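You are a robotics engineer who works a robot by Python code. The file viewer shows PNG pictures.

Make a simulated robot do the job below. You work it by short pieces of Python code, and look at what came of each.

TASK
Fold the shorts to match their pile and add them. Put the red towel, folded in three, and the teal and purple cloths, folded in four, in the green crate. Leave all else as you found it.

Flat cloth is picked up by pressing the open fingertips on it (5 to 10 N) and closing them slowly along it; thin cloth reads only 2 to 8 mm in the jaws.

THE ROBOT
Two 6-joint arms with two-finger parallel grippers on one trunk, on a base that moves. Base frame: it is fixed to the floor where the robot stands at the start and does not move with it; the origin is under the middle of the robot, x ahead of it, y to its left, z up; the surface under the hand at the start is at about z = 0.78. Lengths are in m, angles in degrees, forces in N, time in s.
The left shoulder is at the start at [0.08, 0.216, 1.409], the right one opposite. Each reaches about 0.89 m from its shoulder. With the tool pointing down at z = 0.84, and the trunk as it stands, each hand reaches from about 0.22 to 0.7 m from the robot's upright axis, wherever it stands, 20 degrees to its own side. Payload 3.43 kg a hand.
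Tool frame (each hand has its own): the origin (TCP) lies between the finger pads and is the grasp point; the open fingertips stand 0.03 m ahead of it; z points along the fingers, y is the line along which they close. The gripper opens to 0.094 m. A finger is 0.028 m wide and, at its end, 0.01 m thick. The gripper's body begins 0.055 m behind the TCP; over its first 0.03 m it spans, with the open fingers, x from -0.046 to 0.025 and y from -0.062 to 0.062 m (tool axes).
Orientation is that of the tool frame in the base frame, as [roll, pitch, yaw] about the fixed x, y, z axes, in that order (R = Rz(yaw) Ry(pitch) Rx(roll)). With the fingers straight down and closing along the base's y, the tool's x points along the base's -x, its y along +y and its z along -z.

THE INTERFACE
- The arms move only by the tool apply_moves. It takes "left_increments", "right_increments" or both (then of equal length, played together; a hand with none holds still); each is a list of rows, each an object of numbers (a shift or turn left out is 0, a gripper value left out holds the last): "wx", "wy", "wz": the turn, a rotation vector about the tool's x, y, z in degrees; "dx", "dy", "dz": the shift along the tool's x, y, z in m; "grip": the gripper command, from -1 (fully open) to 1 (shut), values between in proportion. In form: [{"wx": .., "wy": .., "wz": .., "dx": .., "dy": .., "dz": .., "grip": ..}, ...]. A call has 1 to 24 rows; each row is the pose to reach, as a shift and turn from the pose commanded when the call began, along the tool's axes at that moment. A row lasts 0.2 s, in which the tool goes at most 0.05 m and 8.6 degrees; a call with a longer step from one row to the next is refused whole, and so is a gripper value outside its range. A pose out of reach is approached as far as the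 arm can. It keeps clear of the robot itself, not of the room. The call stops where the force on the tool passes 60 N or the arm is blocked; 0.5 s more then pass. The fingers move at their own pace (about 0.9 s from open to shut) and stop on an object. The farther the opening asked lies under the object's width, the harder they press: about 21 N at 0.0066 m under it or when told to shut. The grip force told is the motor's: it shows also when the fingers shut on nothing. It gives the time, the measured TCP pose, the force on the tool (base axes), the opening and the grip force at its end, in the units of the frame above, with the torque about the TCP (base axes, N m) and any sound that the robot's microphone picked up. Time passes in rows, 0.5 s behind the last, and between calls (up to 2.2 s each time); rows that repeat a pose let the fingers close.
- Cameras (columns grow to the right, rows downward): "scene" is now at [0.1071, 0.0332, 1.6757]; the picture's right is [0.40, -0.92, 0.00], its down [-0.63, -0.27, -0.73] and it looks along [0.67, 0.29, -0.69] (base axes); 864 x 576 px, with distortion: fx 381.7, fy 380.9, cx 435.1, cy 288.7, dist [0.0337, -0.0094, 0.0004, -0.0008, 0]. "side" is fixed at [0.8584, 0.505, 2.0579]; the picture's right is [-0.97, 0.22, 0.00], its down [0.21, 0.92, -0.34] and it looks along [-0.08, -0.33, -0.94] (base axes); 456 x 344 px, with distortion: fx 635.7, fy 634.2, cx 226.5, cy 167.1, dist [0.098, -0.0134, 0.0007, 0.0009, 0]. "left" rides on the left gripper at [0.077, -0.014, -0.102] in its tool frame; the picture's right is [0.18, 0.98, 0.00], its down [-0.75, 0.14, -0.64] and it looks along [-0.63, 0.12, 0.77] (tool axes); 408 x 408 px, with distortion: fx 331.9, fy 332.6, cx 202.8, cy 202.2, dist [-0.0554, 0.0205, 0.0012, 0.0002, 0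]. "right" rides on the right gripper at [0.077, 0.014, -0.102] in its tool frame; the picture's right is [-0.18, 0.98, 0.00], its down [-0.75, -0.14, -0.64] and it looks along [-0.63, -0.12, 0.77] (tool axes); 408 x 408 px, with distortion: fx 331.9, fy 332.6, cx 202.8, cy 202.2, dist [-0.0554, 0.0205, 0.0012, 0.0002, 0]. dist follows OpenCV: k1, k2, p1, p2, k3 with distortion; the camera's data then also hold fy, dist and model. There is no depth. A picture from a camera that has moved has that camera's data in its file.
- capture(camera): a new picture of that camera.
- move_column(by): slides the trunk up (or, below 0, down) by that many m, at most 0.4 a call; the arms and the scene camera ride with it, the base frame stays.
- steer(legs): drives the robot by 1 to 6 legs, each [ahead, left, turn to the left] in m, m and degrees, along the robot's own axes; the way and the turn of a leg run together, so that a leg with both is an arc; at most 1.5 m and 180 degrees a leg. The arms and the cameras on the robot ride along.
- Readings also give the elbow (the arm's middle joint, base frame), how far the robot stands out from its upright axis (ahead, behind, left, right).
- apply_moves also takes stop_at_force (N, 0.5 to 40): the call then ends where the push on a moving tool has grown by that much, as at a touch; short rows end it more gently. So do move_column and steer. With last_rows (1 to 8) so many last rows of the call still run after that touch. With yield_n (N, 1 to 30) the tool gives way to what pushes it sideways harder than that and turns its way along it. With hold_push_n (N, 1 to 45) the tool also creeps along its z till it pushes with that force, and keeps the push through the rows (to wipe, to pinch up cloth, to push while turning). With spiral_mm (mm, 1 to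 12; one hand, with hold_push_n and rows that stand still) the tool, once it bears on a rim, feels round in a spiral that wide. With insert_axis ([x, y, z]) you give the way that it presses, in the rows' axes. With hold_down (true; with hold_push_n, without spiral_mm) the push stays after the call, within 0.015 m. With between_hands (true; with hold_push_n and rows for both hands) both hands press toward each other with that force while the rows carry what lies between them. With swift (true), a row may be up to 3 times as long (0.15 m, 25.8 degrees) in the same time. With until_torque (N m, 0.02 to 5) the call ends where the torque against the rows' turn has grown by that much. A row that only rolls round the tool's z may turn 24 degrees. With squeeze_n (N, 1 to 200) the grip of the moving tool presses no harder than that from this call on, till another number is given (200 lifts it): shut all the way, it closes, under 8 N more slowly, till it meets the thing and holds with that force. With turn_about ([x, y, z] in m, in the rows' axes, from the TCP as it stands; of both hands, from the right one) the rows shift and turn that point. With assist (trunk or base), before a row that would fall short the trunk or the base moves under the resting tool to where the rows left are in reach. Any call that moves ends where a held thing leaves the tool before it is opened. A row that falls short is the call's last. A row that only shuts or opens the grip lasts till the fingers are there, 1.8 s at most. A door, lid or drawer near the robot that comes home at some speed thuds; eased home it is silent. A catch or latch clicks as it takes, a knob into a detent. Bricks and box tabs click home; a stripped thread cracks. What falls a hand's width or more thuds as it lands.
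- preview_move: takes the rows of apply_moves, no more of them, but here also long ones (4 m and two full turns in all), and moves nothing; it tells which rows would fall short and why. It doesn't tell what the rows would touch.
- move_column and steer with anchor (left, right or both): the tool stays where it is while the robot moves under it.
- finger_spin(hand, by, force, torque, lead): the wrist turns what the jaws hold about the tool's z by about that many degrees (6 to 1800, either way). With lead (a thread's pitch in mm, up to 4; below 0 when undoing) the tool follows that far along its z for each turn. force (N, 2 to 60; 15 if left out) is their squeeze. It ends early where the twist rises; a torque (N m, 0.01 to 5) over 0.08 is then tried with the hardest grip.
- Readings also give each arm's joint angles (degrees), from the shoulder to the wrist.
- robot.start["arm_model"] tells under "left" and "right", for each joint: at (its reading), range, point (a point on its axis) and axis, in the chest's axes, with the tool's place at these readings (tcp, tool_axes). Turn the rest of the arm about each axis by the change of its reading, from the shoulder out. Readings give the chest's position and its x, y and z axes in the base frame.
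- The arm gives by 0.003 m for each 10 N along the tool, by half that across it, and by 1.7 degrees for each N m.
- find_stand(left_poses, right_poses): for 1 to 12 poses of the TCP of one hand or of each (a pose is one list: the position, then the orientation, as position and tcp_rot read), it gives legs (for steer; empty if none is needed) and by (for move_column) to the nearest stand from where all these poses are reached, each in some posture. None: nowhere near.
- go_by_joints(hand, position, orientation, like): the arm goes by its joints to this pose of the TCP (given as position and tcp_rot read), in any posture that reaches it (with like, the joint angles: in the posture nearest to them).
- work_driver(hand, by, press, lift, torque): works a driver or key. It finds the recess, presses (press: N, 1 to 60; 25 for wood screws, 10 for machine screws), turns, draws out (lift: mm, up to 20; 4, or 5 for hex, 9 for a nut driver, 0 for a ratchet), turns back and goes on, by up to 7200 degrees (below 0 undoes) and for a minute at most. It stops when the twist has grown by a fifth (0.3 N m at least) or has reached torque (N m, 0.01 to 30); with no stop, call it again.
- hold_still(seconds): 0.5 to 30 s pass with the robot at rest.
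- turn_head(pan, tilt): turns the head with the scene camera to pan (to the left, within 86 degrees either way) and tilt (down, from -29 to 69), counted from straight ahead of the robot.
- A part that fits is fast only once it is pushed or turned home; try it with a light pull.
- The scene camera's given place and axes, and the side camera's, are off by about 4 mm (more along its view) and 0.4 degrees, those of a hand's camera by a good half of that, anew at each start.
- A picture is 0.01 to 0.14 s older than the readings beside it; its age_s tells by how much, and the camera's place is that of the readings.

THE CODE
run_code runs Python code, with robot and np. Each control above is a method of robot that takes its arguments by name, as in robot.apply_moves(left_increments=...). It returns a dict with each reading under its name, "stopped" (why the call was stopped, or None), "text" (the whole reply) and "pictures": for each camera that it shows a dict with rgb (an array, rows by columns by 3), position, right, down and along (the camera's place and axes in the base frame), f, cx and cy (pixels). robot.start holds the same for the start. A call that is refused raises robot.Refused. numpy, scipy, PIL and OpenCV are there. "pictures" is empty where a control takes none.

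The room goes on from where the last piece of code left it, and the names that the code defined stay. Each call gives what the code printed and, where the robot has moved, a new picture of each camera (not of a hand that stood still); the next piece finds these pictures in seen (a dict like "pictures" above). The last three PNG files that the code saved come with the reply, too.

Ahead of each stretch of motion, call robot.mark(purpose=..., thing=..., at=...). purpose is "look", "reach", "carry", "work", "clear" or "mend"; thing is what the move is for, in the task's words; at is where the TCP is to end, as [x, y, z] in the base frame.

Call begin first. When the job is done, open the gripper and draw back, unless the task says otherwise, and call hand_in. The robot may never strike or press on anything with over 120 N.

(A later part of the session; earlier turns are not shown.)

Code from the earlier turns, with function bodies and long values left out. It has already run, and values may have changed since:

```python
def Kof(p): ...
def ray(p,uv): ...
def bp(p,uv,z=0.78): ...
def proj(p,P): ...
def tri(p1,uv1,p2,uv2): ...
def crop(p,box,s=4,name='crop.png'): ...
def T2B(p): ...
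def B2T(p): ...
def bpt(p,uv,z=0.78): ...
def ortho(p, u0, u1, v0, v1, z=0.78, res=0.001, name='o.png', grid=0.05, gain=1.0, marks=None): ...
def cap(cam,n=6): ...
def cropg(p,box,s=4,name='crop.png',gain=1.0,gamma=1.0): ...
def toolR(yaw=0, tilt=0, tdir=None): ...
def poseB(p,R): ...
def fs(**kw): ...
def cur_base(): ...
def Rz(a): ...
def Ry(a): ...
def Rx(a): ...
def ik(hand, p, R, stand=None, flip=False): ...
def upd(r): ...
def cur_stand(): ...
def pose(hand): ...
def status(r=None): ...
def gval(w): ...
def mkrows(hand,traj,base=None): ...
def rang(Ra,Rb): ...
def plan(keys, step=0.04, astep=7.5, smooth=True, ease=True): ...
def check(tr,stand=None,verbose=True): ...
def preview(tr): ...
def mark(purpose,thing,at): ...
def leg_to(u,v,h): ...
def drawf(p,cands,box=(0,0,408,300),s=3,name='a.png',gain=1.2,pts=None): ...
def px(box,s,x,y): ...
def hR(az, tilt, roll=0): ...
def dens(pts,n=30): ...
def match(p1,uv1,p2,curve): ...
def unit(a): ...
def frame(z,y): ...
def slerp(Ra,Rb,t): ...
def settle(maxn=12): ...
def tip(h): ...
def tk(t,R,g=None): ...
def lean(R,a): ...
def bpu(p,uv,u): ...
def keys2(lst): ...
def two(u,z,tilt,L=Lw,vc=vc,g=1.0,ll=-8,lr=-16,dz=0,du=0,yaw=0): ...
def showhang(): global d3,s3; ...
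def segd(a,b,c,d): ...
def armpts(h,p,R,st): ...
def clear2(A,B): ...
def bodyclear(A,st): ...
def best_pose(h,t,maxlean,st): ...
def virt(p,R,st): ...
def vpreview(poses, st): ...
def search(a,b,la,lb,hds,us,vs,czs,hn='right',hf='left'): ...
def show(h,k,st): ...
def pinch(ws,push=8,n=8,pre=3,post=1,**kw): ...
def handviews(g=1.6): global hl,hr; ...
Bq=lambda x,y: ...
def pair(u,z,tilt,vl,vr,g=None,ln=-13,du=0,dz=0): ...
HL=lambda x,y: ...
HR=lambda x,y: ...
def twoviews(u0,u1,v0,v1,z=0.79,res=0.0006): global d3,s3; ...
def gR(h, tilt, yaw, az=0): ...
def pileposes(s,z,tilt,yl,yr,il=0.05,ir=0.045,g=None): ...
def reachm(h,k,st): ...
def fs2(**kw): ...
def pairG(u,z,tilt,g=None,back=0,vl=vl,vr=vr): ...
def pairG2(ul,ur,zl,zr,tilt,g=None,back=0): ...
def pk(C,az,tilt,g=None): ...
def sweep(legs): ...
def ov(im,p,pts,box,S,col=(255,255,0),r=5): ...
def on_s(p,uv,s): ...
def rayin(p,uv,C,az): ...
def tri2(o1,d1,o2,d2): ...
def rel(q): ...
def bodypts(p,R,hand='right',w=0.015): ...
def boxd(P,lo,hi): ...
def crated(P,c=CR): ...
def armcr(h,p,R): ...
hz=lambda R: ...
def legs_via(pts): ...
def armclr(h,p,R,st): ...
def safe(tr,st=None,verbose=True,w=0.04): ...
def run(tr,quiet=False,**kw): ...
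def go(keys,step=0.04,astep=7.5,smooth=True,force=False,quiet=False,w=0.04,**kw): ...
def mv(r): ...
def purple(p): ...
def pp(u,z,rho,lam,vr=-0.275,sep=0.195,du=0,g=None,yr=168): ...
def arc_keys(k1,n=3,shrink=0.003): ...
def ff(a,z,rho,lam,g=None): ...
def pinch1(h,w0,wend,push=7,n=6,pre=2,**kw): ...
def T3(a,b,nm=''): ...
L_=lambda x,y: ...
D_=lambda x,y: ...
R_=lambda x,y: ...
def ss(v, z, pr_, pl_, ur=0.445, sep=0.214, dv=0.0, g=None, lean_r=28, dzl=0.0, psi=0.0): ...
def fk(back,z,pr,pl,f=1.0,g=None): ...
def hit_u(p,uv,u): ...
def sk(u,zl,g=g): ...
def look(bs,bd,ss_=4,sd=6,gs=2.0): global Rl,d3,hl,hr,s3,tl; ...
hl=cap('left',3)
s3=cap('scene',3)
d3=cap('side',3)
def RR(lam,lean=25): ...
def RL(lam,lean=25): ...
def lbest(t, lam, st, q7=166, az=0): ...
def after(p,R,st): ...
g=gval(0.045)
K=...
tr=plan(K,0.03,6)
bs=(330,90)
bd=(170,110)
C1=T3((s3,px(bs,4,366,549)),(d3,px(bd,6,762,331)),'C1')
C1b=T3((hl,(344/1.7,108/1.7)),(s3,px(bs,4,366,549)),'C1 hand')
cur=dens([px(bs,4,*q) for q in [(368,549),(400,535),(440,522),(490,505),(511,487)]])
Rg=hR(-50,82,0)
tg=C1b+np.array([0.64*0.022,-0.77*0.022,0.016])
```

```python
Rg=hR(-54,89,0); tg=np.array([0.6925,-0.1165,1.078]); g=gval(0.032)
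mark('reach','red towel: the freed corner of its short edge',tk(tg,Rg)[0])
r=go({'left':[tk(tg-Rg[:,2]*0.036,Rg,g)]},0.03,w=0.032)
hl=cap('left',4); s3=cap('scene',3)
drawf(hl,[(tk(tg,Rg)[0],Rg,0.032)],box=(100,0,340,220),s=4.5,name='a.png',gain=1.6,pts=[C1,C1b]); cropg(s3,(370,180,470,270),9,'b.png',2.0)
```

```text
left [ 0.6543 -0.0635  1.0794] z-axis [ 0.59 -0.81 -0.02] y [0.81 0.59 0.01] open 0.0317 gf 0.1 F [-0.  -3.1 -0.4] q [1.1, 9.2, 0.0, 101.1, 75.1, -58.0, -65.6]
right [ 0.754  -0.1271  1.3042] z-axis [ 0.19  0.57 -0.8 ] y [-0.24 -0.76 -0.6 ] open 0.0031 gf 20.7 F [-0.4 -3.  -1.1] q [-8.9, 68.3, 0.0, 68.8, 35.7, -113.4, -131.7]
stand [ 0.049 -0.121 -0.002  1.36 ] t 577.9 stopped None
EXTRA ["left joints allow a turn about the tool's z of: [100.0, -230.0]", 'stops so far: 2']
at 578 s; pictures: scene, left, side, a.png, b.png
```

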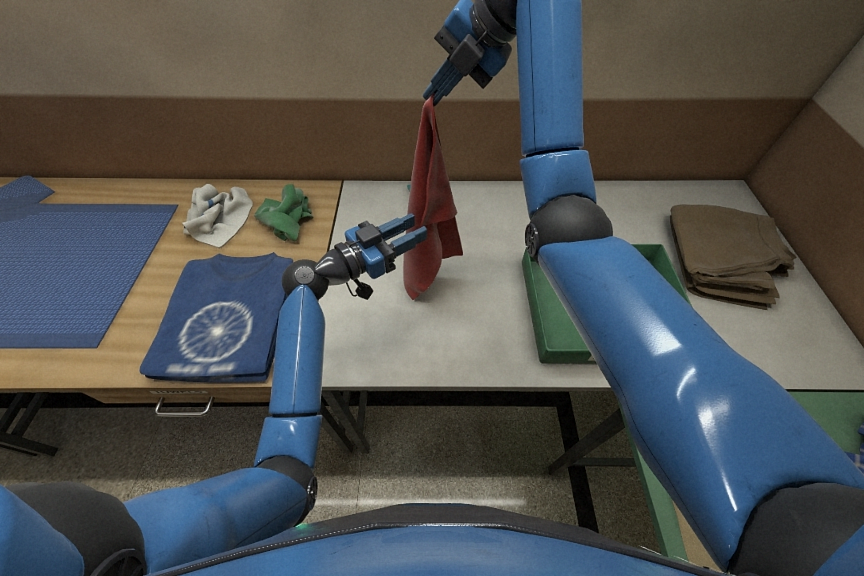

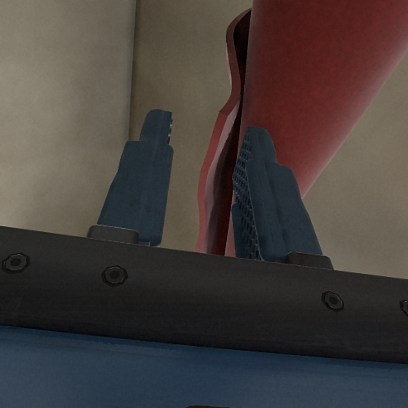

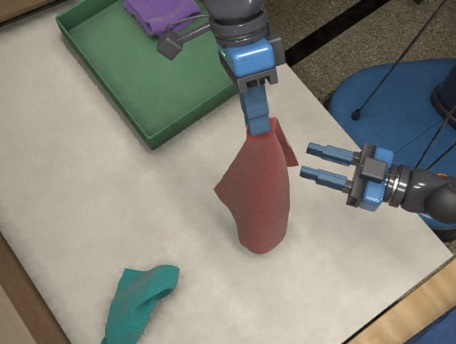

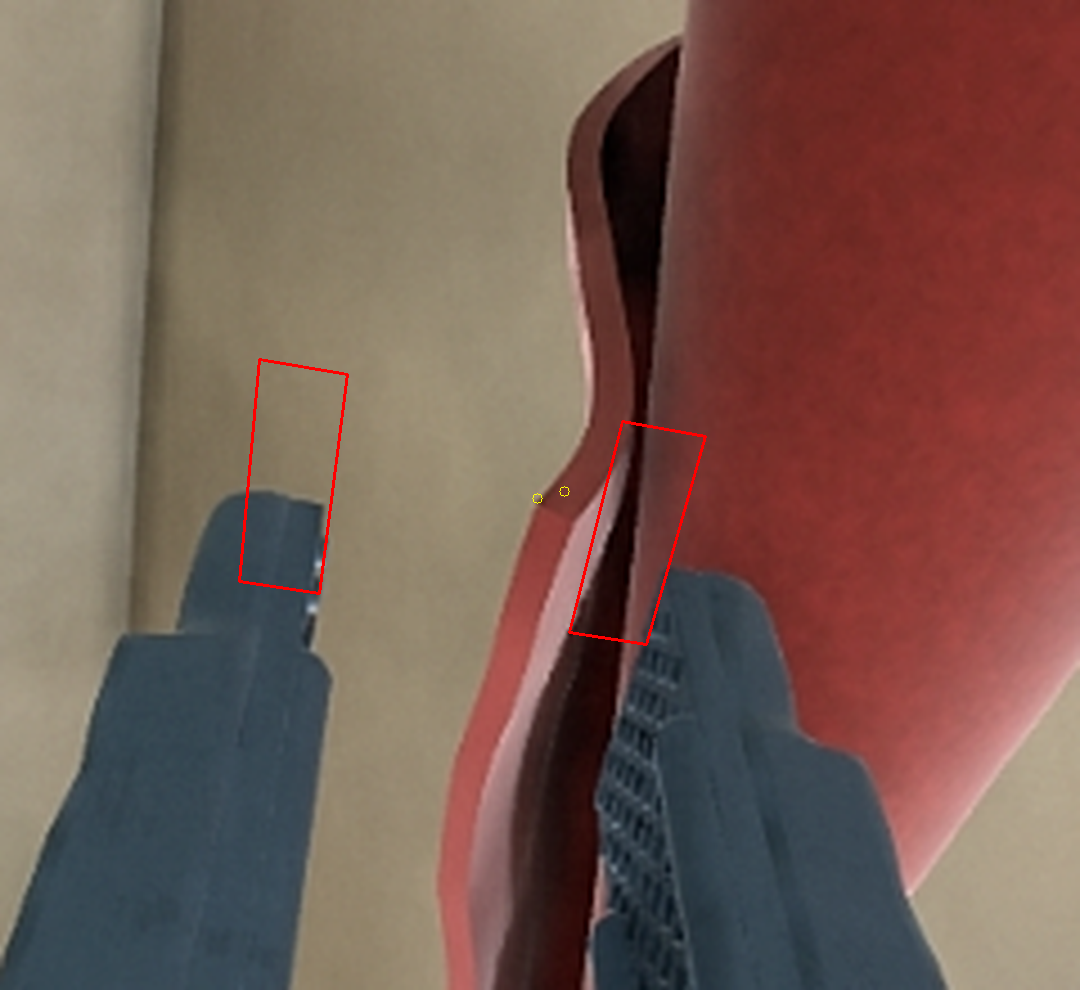

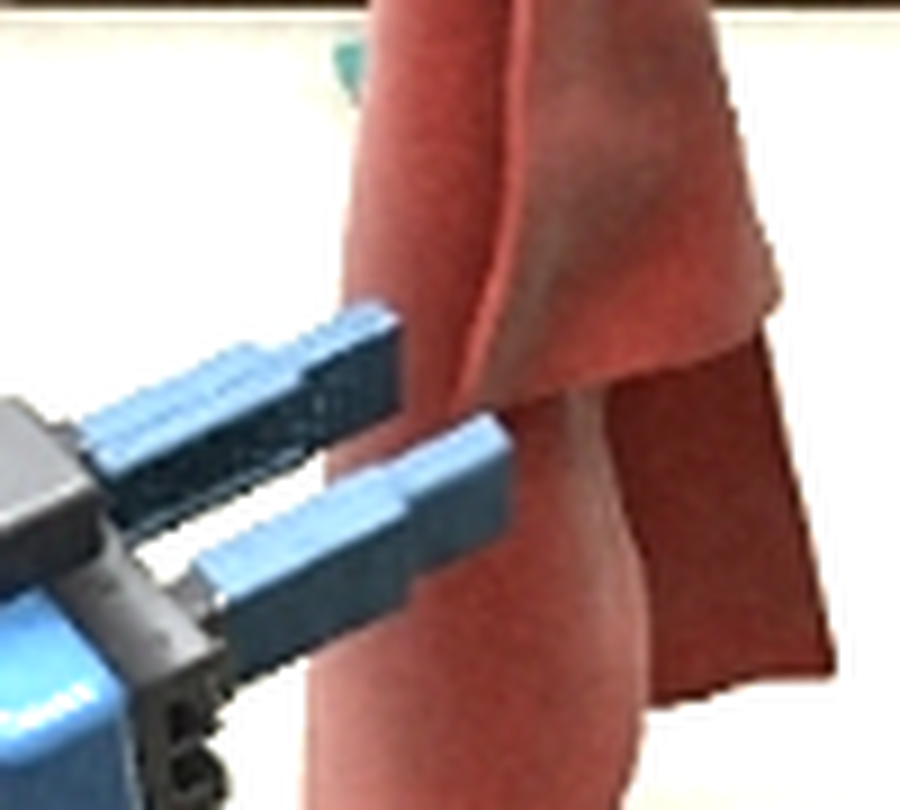

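```python
tg2=tg+Rg[:,2]*0.002
rows=[tk(tg2-Rg[:,2]*d,Rg,gval(w)) for d,w in [(0.029,0.032),(0.018,0.032),(0.008,0.032),(0.002,0.032),(0.0,0.026),(0,0.015)]]+[tk(tg2,Rg,1.0)]*2
r=run({'left':rows})
hl=cap('left',3); s3=cap('scene',3); d3=cap('side',3)
cropg(hl,(100,0,340,220),4,'a.png',1.6); cropg(s3,(380,180,470,260),9,'b.png',2.0); cropg(d3,(250,110,340,200),9,'c.png',1.3)
```

```text
left [ 0.6754 -0.0935  1.0781] z-axis [ 0.59 -0.81 -0.01] y [ 0.81  0.59 -0.  ] open 0.0031 gf 20.6 F [-1.3 -3.9 -2.7] q [-3.0, 12.4, 0.0, 96.2, 74.7, -53.6, -65.8]
right [ 0.7541 -0.1271  1.3041] z-axis [ 0.19  0.57 -0.8 ] y [-0.24 -0.76 -0.6 ] open 0.0031 gf 21.0 F [-0.4 -3.  -1.2] q [-8.9, 68.3, 0.0, 68.8, 35.7, -113.4, -131.7]
stand [ 0.049 -0.121 -0.007  1.36 ] t 580.5 stopped None
EXTRA ['left_mean force: [0.11, -3.33, -0.73]', 'right_mean force: [0.76, -2.88, -1.04]', "left joints allow a turn about the tool's z of: [100.0, -230.0]", 'stops so far: 2']
at 586 s; pictures: scene, left, side, a.png, b.png, c.png
```

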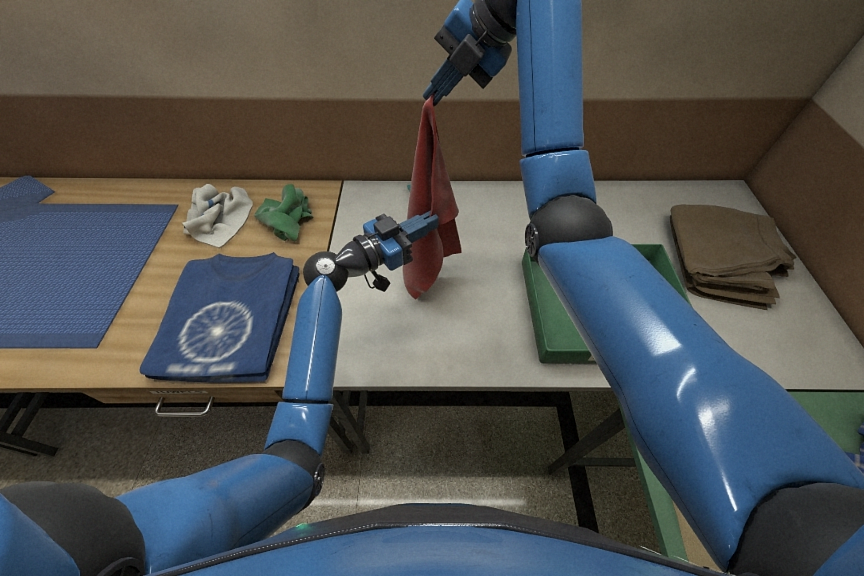

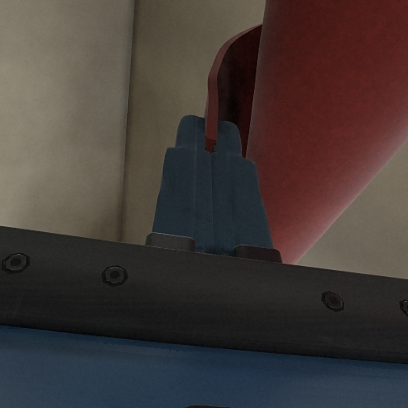

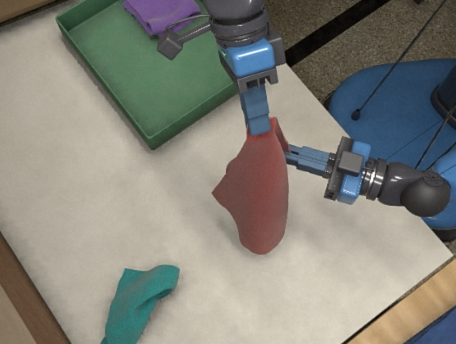

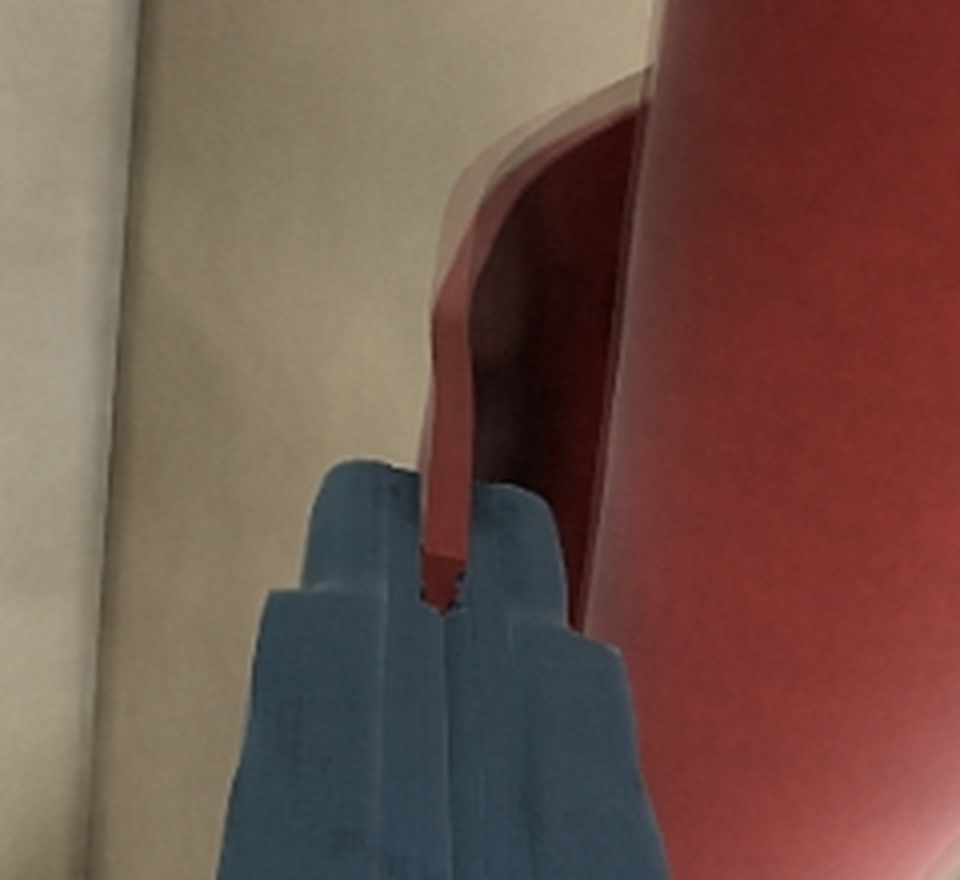

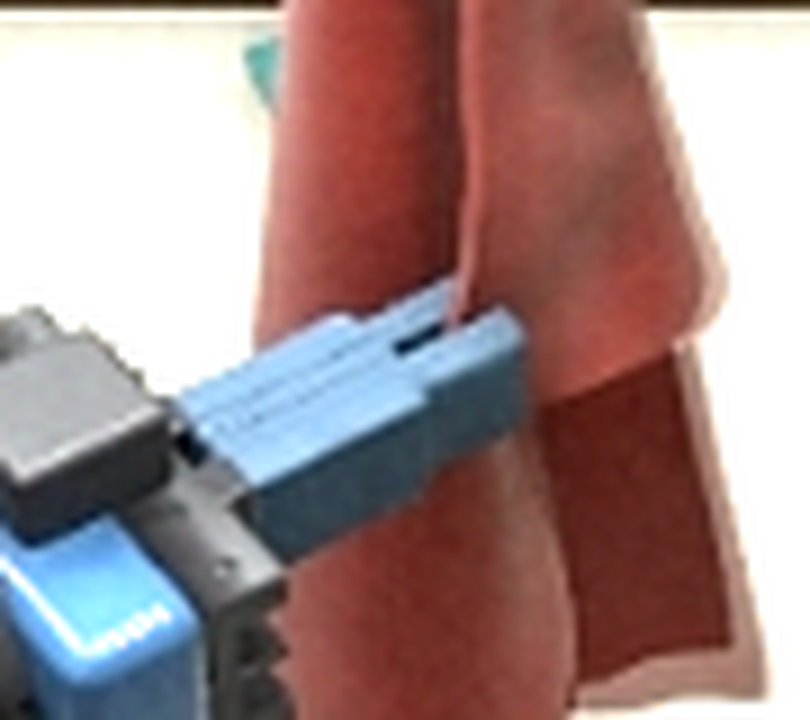

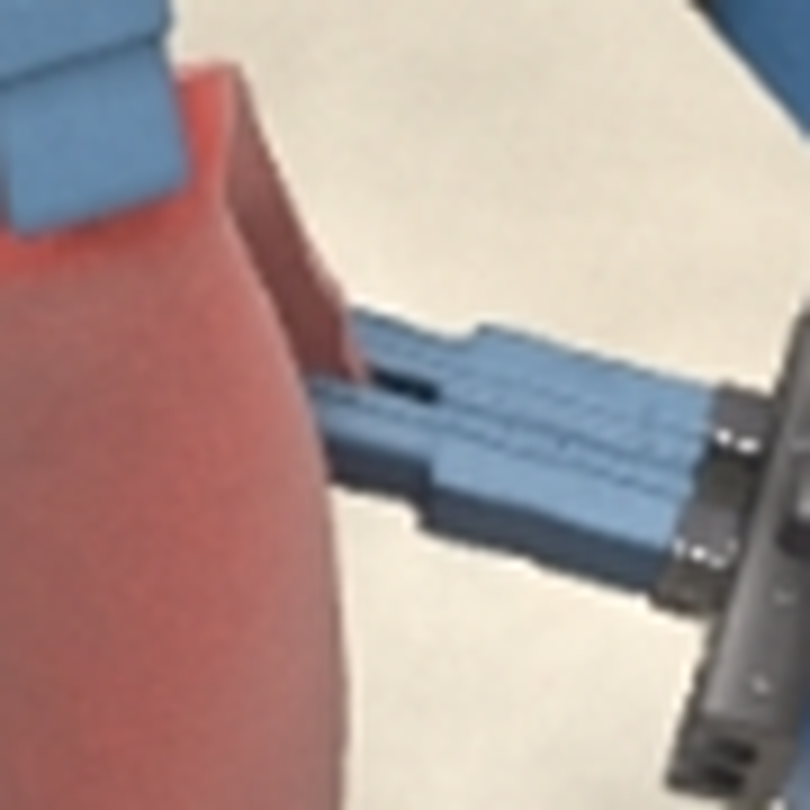

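```python
def sp(u,z,lam,vc=-0.035,sep=0.208,du=0.0,g=None,ll=17,lr=25):
    return (tk((u+du,vc+sep/2,z),RL(lam,ll),g),tk((u,vc-sep/2,z),RR(lam,lr),g))
k1=sp(0.83,1.255,55)
Rl_=pose('left')[1]; Rr_=pose('right')[1]
KK=[(tk((0.69,-0.03,1.115),slerp(Rl_,k1[0][1],0.3)),tk((0.775,-0.125,1.275),slerp(Rr_,k1[1][1],0.3))),
    (tk((0.755,0.04,1.18),slerp(Rl_,k1[0][1],0.65)),tk((0.80,-0.135,1.265),slerp(Rr_,k1[1][1],0.65))),k1]
tr=plan(keys2(KK),0.03,7); check(tr); print(safe(tr,w=0.004))
print(np.round([np.linalg.norm(a[0]+a[1][:,2]*0.03-b[0]-b[1][:,2]*0.03) for a,b in zip(tr['left'],tr['right'])],3))
mark('work','red towel: spread it by its short edge',k1[1][0])
r=go(keys2(KK),0.03,astep=7,w=0.004)
```

```text
left rows 12 min margin 25.5 at 9 q [  7.  43.   0.  99.  29. -89. -86.] max dq 6 elbow zmin 1.01
right rows 12 min margin 2.7 at 0 q [  -9.   67.    0.   71.   36. -112. -129.] max dq 4 elbow zmin 1.16
left arm-crate 0.506 arm-table 0.282 body-crate 0.362 finger-crate 0.337 body-table 0.210 umax 0.840
right arm-crate 0.336 arm-table 0.380 body-crate 0.426 finger-crate 0.448 body-table 0.462 umax 0.842
arm-arm 0.229 hand-hand 0.174
True
[0.209 0.205 0.204 0.205 0.204 0.202 0.2   0.199 0.2   0.203 0.206 0.208]
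left [0.808  0.0766 1.2726] z-axis [ 0.78 -0.29 -0.55] y [0.58 0.   0.82] open 0.0031 gf 21.0 F [-0.1 -2.8 -2.4] q [4.6, 49.7, 0.0, 93.4, 20.7, -89.2, -93.0]
right [ 0.808  -0.1514  1.2703] z-axis [ 0.74  0.43 -0.52] y [-0.57 -0.   -0.82] open 0.0031 gf 21.0 F [ 2.9  1.4 -4. ] q [-10.5, 50.6, 0.0, 89.2, 16.6, -83.1, -86.1]
stand [ 0.049 -0.121 -0.007  1.36 ] t 588.7 stopped None
EXTRA ["left joints allow a turn about the tool's z of: [70.0, -260.0]", "right joints allow a turn about the tool's z of: [250.0, -80.0]", 'stops so far: 2']
at 589 s; pictures: scene, right, left, side
```

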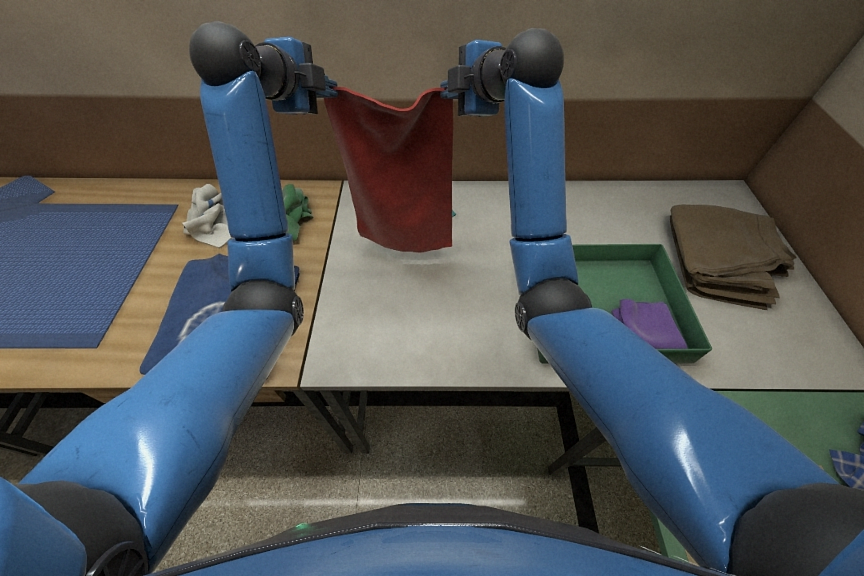

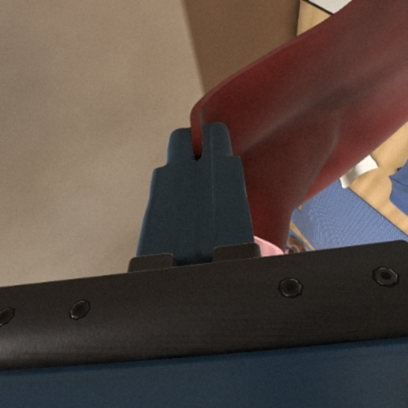

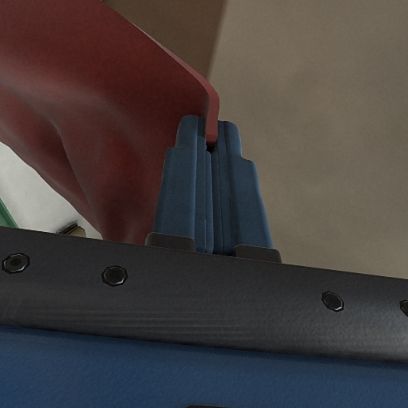

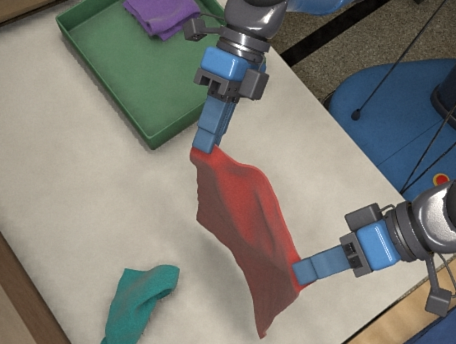

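```python
for i in range(10): robot.capture(camera='side')
look((280,70,500,310),(130,130,370,344),4,4.5)
```

```text
at 593 s; pictures: a.png, b.png, h.png
```

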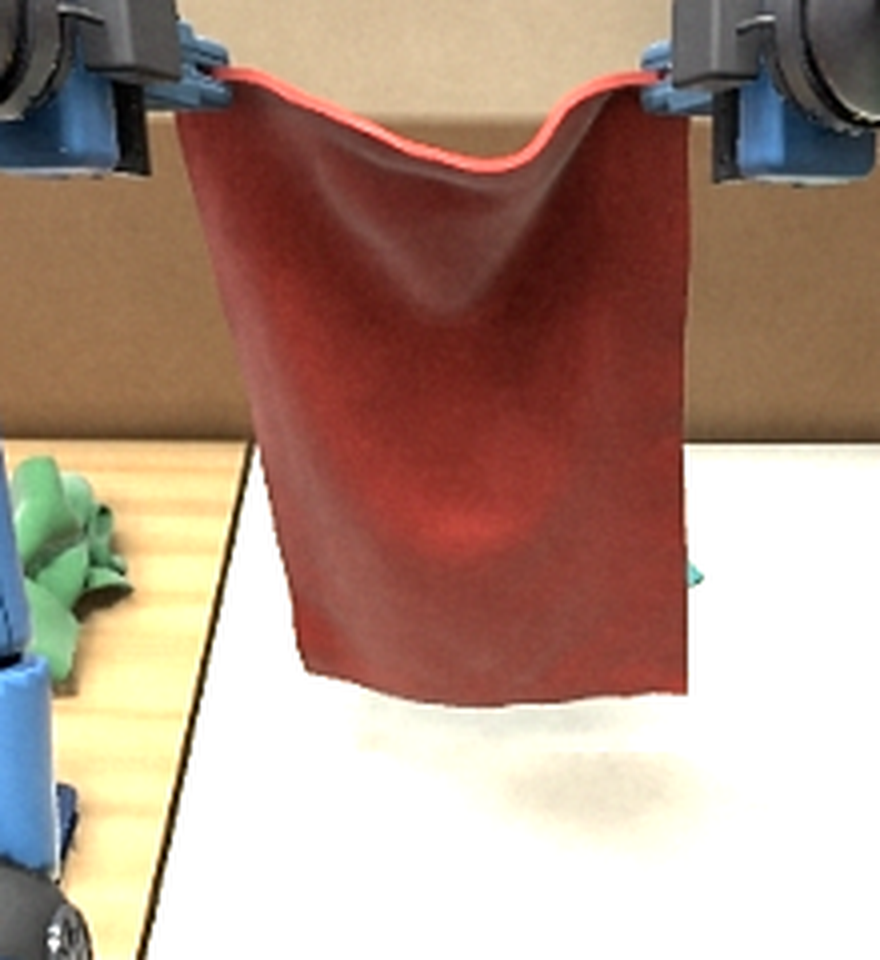

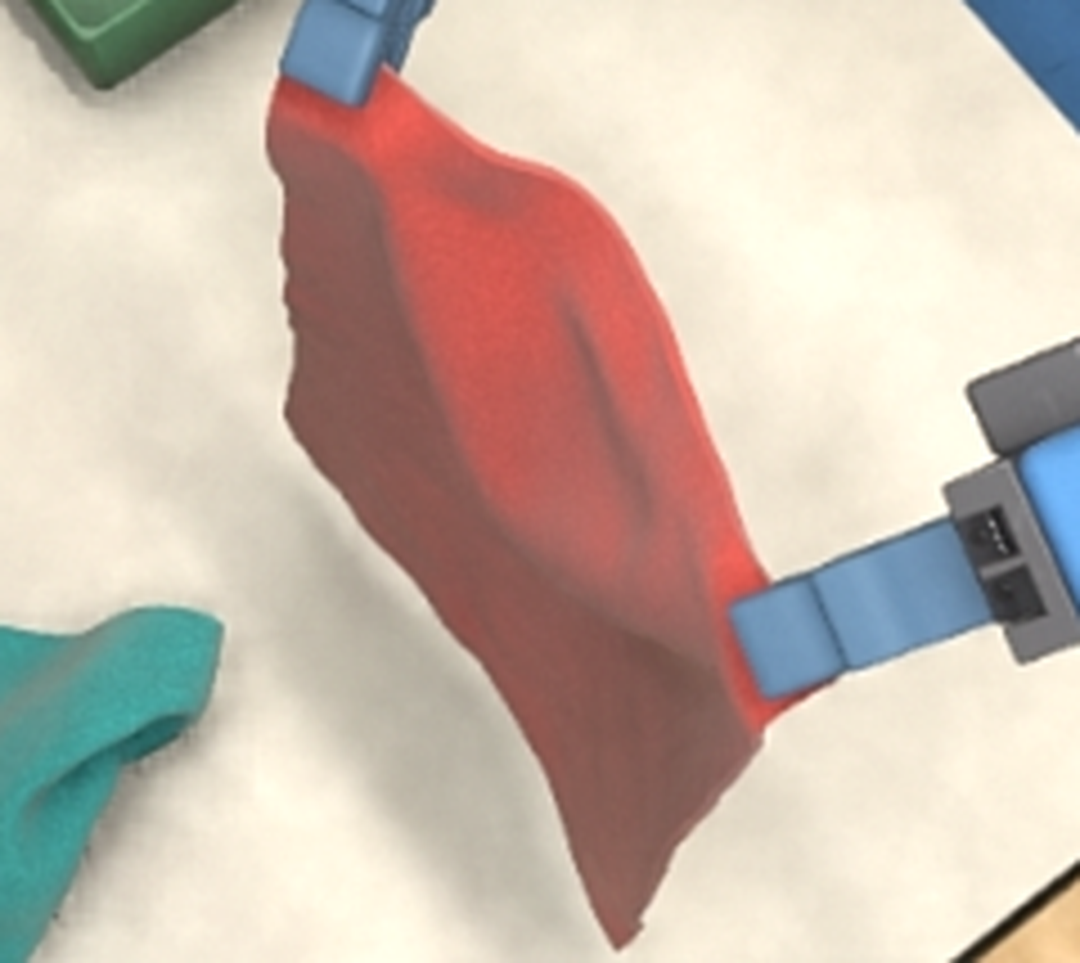

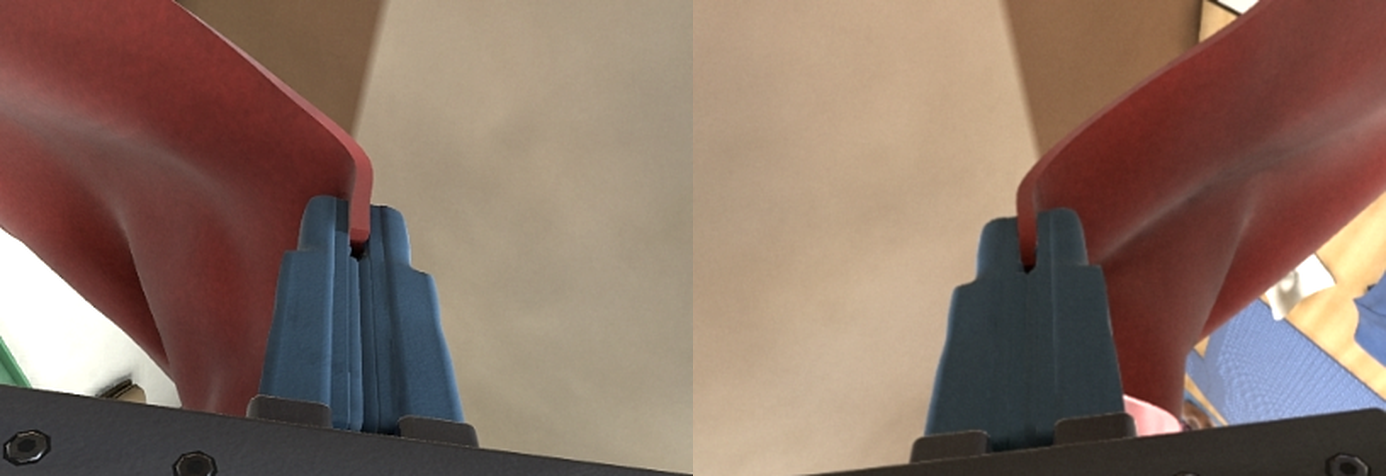

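```python
bs=(280,70); bd=(130,130)
BL=T3((s3,px(bs,4,306,670)),(d3,px(bd,4.5,620,950)),'BL'); BR=T3((s3,px(bs,4,687,694)),(d3,px(bd,4.5,286,412)),'BR'); print(np.linalg.norm(BL-BR))
cur=dens([px(bd,4.5,*q) for q in [(768,578),(730,490),(690,380),(650,285),(600,205),(550,168),(490,150),(440,112),(388,70)]])
E=[]
for q in [(230,72),(280,88),(340,118),(400,148),(460,162),(500,166),(530,152),(565,105),(600,83),(640,77)]:
    m=match(s3,px(bs,4,*q),d3,cur); print(m); E.append(m[0][0])
E=np.array(E); print(np.linalg.norm(np.diff(E,axis=0),axis=1).sum(),np.linalg.norm(E[0]-E[-1]),tip('left'),tip('right'))
```

```text
BL [0.8682 0.0966 0.8312] 0.0022 in left tip frame [ 0.1077 -0.326   0.2546]
BR [ 0.8493 -0.168   0.8303] 0.0097 in left tip frame [-0.1498 -0.3379  0.3172]
0.2652153247703489
[([0.816, 0.05, 1.265], np.float64(0.0007))]
[([0.809, 0.028, 1.261], np.float64(0.0003))]
[([0.8, 0.002, 1.254], np.float64(0.0004))]
[([0.791, -0.023, 1.246], np.float64(0.0007))]
[([0.785, -0.049, 1.243], np.float64(0.0005))]
[([0.783, -0.067, 1.242], np.float64(0.0003))]
[([0.787, -0.08, 1.246], np.float64(0.0001))]
[([0.801, -0.095, 1.259], np.float64(0.0001))]
[([0.808, -0.11, 1.265], np.float64(0.0002))]
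[([0.812, -0.127, 1.265], np.float64(0.0005))]
0.1980979908632841 0.17704519197086374 [0.83146349 0.06790881 1.25606405] [ 0.83013315 -0.13864367  1.25465981]
at 593 s; pictures: none, as the robot has not moved
```

```python
S_=0.226
KK=[sp(0.815,1.215,53,sep=0.222),sp(0.77,1.185,52,sep=S_),sp(0.68,1.155,50,sep=S_),sp(0.585,1.115,47,sep=S_),sp(0.51,1.05,42,sep=S_),sp(0.455,0.985,34,sep=S_)]
tr=plan(keys2(KK),0.028,7); check(tr); print(safe(tr,w=0.004)); print(preview(tr)['text'])
mark('work','red towel: lay two thirds of it on the table',KK[-1][1][0])
r=go(keys2(KK),0.028,astep=7,w=0.004)
twoviews(0.40,0.86,-0.24,0.17,z=0.785,res=0.0007); handviews(1.5)
```

```text
left rows 17 min margin 1.4 at 14 q [  14.  -10.    0.  146.   25. -100.  -97.] max dq 6 elbow zmin 1.00
right rows 17 min margin 5.1 at 14 q [-22.  -9.   0. 142.  11. -90. -73.] max dq 6 elbow zmin 1.00
left arm-crate 0.558 arm-table 0.306 body-crate 0.486 finger-crate 0.452 body-table 0.292 umax 0.838
right arm-crate 0.293 arm-table 0.308 body-crate 0.225 finger-crate 0.247 body-table 0.286 umax 0.838
arm-arm 0.235 hand-hand 0.188
True
every row is in reach
every row is in reach
left [0.439  0.0894 1.0075] z-axis [ 0.53 -0.29 -0.79] y [ 0.83 -0.01  0.56] open 0.0029 gf 21.0 F [-0.5 -0.8 -0.8] q [15.1, -15.8, 0.0, 144.3, 25.2, -98.7, -100.4]
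right [ 0.4392 -0.1599  1.0079] z-axis [ 0.5   0.42 -0.75] y [-0.83 -0.   -0.56] open 0.0031 gf 21.4 F [ 1.9 -0.9 -1.8] q [-23.6, -13.5, 0.0, 140.9, 10.6, -87.4, -71.0]
stand [ 0.048 -0.121 -0.007  1.36 ] t 596.7 stopped None
EXTRA ["left joints allow a turn about the tool's z of: [70.0, -270.0]", "right joints allow a turn about the tool's z of: [240.0, -100.0]", 'stops so far: 2']
at 597 s; pictures: scene, right, left, side, o.png, h.png
```

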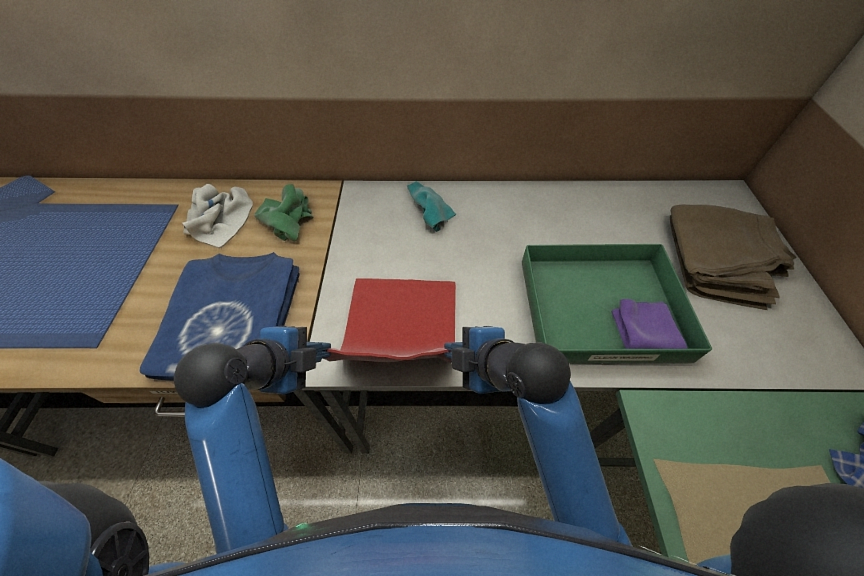

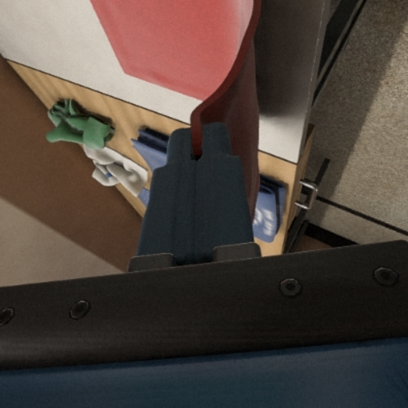

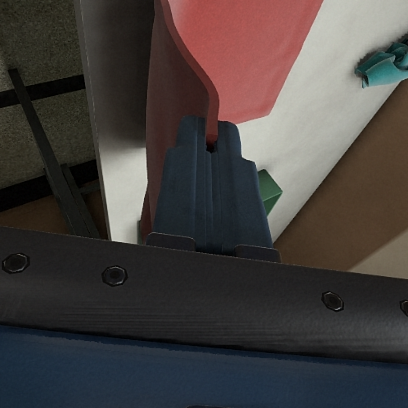

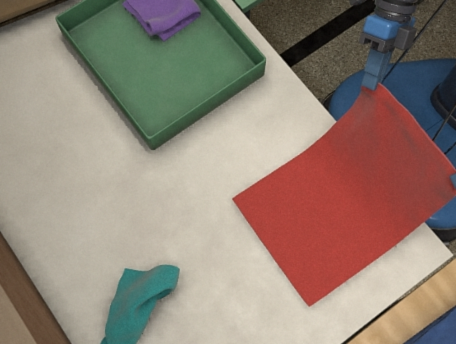

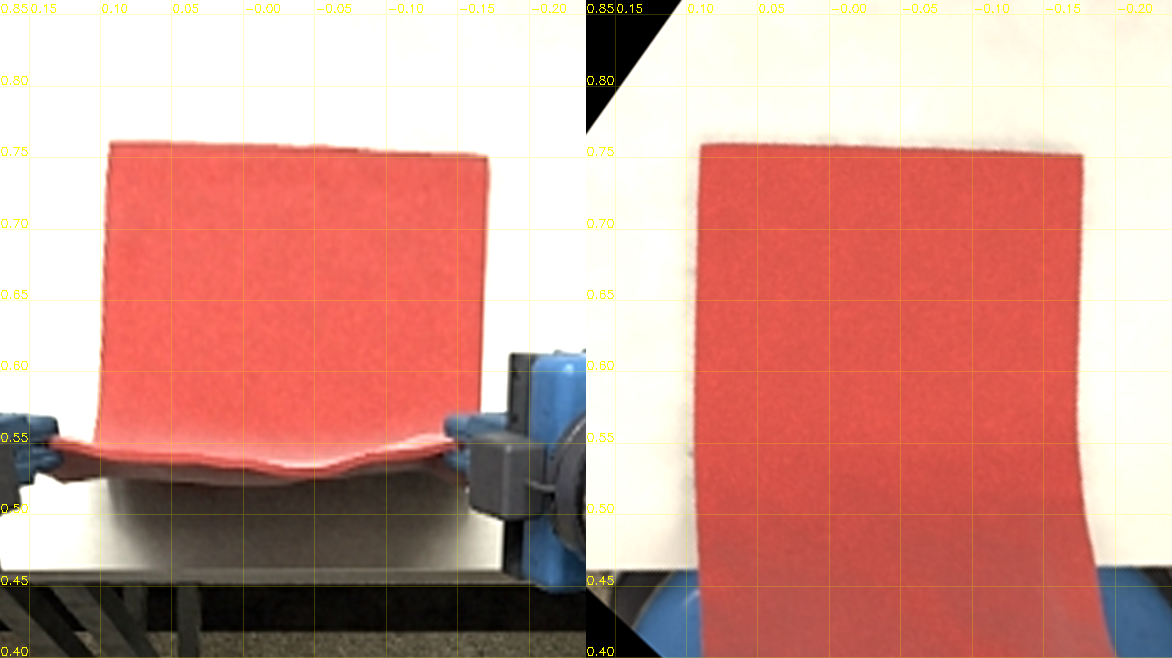

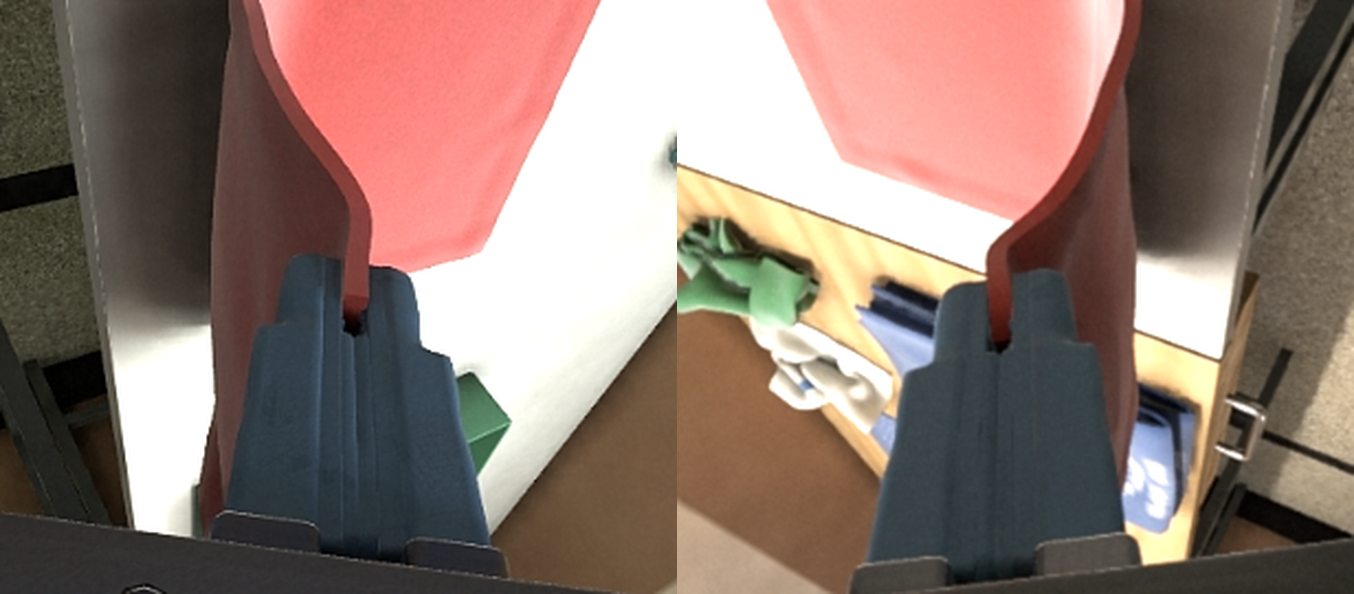

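```python
st=cur_stand()
for u,z,lam in [(0.41,0.965,28),(0.392,0.942,22),(0.392,0.942,15),(0.42,0.935,15),(0.48,0.905,8),(0.53,0.86,0),(0.555,0.80,-5)]:
    k=sp(u,z,lam,sep=S_,vc=-0.033)
    print(u,z,lam,[(round(a[0],2),round(a[1]),round(bodyclear(a[2],st),3)) for a in (reachm('left',k[0],st),reachm('right',k[1],st))],ik('left',*k[0][:2])[0].round(0),ik('right',*k[1][:2])[0].round(0))
for s_ in [st,(0.0,-0.10,0,1.36),(-0.03,-0.10,0,1.36)]:
  for ti in (60,75,88):
    for u in (0.41,0.455):
        k=(tk((u,0.06,0.785),hR(-20,ti,-90)),tk((u,-0.125,0.785),hR(20,ti,90)))
        print(np.round(s_[0],2),ti,u,[(round(a[0],2),round(a[1]),round(bodyclear(a[2],s_),3)) for a in (reachm('left',k[0],s_),reachm('right',k[1],s_))],ik('left',*k[0][:2],s_)[0].round(0),ik('right',*k[1][:2],s_)[0].round(0))
```

```text
0.41 0.965 28 [(np.float64(0.41), 0, np.float64(0.188)), (np.float64(0.39), 4, np.float64(0.229))] [  17.  -21.    0.  147.   25. -102. -101.] [-27. -19.   0. 143.  11. -89. -67.]
0.392 0.942 22 [(np.float64(0.4), 3, np.float64(0.188)), (np.float64(0.38), 6, np.float64(0.229))] [  17.  -22.    0.  144.   23. -105. -100.] [-26. -20.   0. 141.  13. -91. -65.]
0.392 0.942 15 [(np.float64(0.39), 1, np.float64(0.199)), (np.float64(0.37), 8, np.float64(0.23))] [  15.  -16.    0.  142.   22. -114.  -96.] [ -24.  -15.    0.  139.   17. -100.  -63.]
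0.42 0.935 15 [(np.float64(0.37), 2, np.float64(0.21)), (np.float64(0.35), 13, np.float64(0.231))] [  13.  -12.    0.  138.   22. -113.  -94.] [ -21.  -11.    0.  134.   18. -100.  -65.]
0.48 0.905 8 [(np.float64(0.28), 1, np.float64(0.248)), (np.float64(0.27), 12, np.float64(0.236))] [  10.   -1.    0.  121.   20. -114.  -91.] [ -16.   -0.    0.  118.   22. -103.  -68.]
0.53 0.86 0 [(np.float64(0.19), 3, np.float64(0.287)), (np.float64(0.18), 14, np.float64(0.262))] [   8.    9.    0.  101.   18. -112.  -91.] [ -13.   10.    0.   98.   25. -101.  -71.]
0.555 0.8 -5 [(np.float64(0.12), 11, np.float64(0.311)), (np.float64(0.11), 21, np.float64(0.284))] [   7.   15.    0.   82.   17. -104.  -93.] [-12.  16.   0.  79.  26. -94. -75.]
0.05 60 0.41 [(np.float64(0.22), -3, np.float64(0.174)), (np.float64(0.2), 39, np.float64(0.186))] [  21.  -37.    0.  107.   67.  -38. -175.] [-57. -27.   0. 102. -60. -37. -15.]
0.05 60 0.455 [(np.float64(0.2), 7, np.float64(0.19)), (np.float64(0.18), 43, np.float64(0.208))] [  14.  -31.    0.  104.   61.  -34. -165.] [-46. -23.   0.  99. -51. -29. -29.]
0.05 75 0.41 [(np.float64(0.16), 20, np.float64(0.141)), (np.float64(0.15), 41, np.float64(0.169))] [ 32. -34.   0.  94.  96. -50. 152.] [-63. -25.   0.  90. -96. -41.  22.]
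0.05 75 0.455 [(np.float64(0.15), 17, np.float64(0.174)), (np.float64(0.14), 44, np.float64(0.2))] [ 21. -29.   0.  92. 100. -40. 155.] [ -50.  -22.    0.   88. -103.  -29.   23.]
0.05 88 0.41 [(np.float64(0.11), 36, np.float64(0.135)), (np.float64(0.1), 42, np.float64(0.164))] [ 37. -29.   0.  79. 111. -64. 136.] [ -65.  -21.    0.   75. -118.  -53.   44.]
0.05 88 0.455 [(np.float64(0.1), 39, np.float64(0.172)), (np.float64(0.09), 32, np.float64(0.198))] [ 23. -24.   0.  77. 121. -53. 133.] [ -51.  -17.    0.   73. -132.  -43.   52.]
0.0 60 0.41 [(np.float64(0.2), 15, np.float64(0.207)), (np.float64(0.19), 42, np.float64(0.216))] [   6.  -31.    0.  104.   56.  -27. -157.] [-41. -24.   0. 101. -47. -25. -35.]
0.0 60 0.455 [(np.float64(0.19), 22, np.float64(0.21)), (np.float64(0.18), 47, np.float64(0.224))] [   4.  -24.    0.  100.   50.  -28. -150.] [-33. -19.   0.  97. -33. -22. -53.]
0.0 75 0.41 [(np.float64(0.16), 21, np.float64(0.199)), (np.float64(0.14), 42, np.float64(0.211))] [ 11. -29.   0.  92. 108. -31. 151.] [ -44.  -24.    0.   89. -109.  -25.   27.]
0.0 75 0.455 [(np.float64(0.14), 17, np.float64(0.203)), (np.float64(0.13), 47, np.float64(0.224))] [  8. -23.   0.  89. 105. -28. 155.] [ -35.  -19.    0.   85. -117.  -16.   32.]
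0.0 88 0.41 [(np.float64(0.11), 32, np.float64(0.193)), (np.float64(0.1), 25, np.float64(0.209))] [ 13. -25.   0.  77. 132. -46. 126.] [ -45.  -19.    0.   74. -139.  -40.   57.]
0.0 88 0.455 [(np.float64(0.1), 30, np.float64(0.203)), (np.float64(0.09), 12, np.float64(0.222))] [  9. -19.   0.  74. 134. -43. 126.] [ -35.  -14.    0.   71. -152.  -35.   67.]
-0.03 60 0.41 [(np.float64(0.2), 20, np.float64(0.21)), (np.float64(0.18), 45, np.float64(0.223))] [   5.  -27.    0.  102.   52.  -27. -152.] [-36. -21.   0.  98. -37. -23. -47.]
-0.03 60 0.455 [(np.float64(0.18), 26, np.float64(0.21)), (np.float64(0.16), 51, np.float64(0.228))] [   4.  -20.    0.   98.   48.  -28. -146.] [-29. -15.   0.  94. -24. -21. -63.]
-0.03 75 0.41 [(np.float64(0.15), 18, np.float64(0.202)), (np.float64(0.14), 46, np.float64(0.22))] [  9. -25.   0.  90. 106. -29. 154.] [ -38.  -20.    0.   87. -115.  -19.   30.]
-0.03 75 0.455 [(np.float64(0.13), 14, np.float64(0.206)), (np.float64(0.12), 40, np.float64(0.227))] [  7. -19.   0.  86. 104. -26. 158.] [ -30.  -15.    0.   83. -124.  -12.   38.]
-0.03 88 0.41 [(np.float64(0.1), 30, np.float64(0.2)), (np.float64(0.09), 16, np.float64(0.219))] [ 10. -21.   0.  75. 134. -44. 126.] [ -38.  -16.    0.   72. -148.  -36.   64.]
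-0.03 88 0.455 [(np.float64(0.09), 29, np.float64(0.209)), (np.float64(0.08), 4, np.float64(0.227))] [  8. -15.   0.  71. 135. -41. 126.] [ -31.  -11.    0.   68. -160.  -33.   73.]
at 597 s; pictures: none, as the robot has not moved
```

```python
c=cur_stand()
r=mv(robot.steer(legs=[[-0.027,0,0]])); print(cur_stand(),tip('left'),tip('right'))
twoviews(0.40,0.86,-0.24,0.17,z=0.785,res=0.0007)
def corners_red(p,u0,u1,v0,v1,z):
    im=ortho(p,u0,u1,v0,v1,z=z,res=0.0005,name=None,grid=0).astype(int); m=(im[...,0]>1.6*im[...,1])&(im[...,0]>60)
    out=[]
    for v in (0.07,-0.04,-0.15):
        col=m[:,int((v1-v)/0.0005)]; out.append(round(u1-np.argmax(col)*0.0005,4))
    for u in (0.70,0.58):
        row=np.where(m[int((u1-u)/0.0005)])[0]; out.append((round(v1-row[0]*0.0005,4),round(v1-row[-1]*0.0005,4)))
    return out
print(corners_red(s3,0.5,0.86,-0.24,0.17,0.785)); print(corners_red(d3,0.5,0.86,-0.24,0.17,0.785))
```

```text
(np.float64(0.018317031811040097), np.float64(-0.12085253967390733), np.float64(-0.0015894679513621668), np.float64(1.3602)) [0.42608908 0.08066744 0.98513183] [ 0.42507005 -0.14736902  0.9871407 ]
[np.float64(0.7235), np.float64(0.7215), np.float64(0.717), (np.float64(0.095), np.float64(-0.1715)), (np.float64(0.098), np.float64(-0.167))]
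[np.float64(0.723), np.float64(0.721), np.float64(0.717), (np.float64(0.0905), np.float64(-0.177)), (np.float64(0.092), np.float64(-0.174))]
at 600 s; pictures: scene, right, left, side, o.png
```

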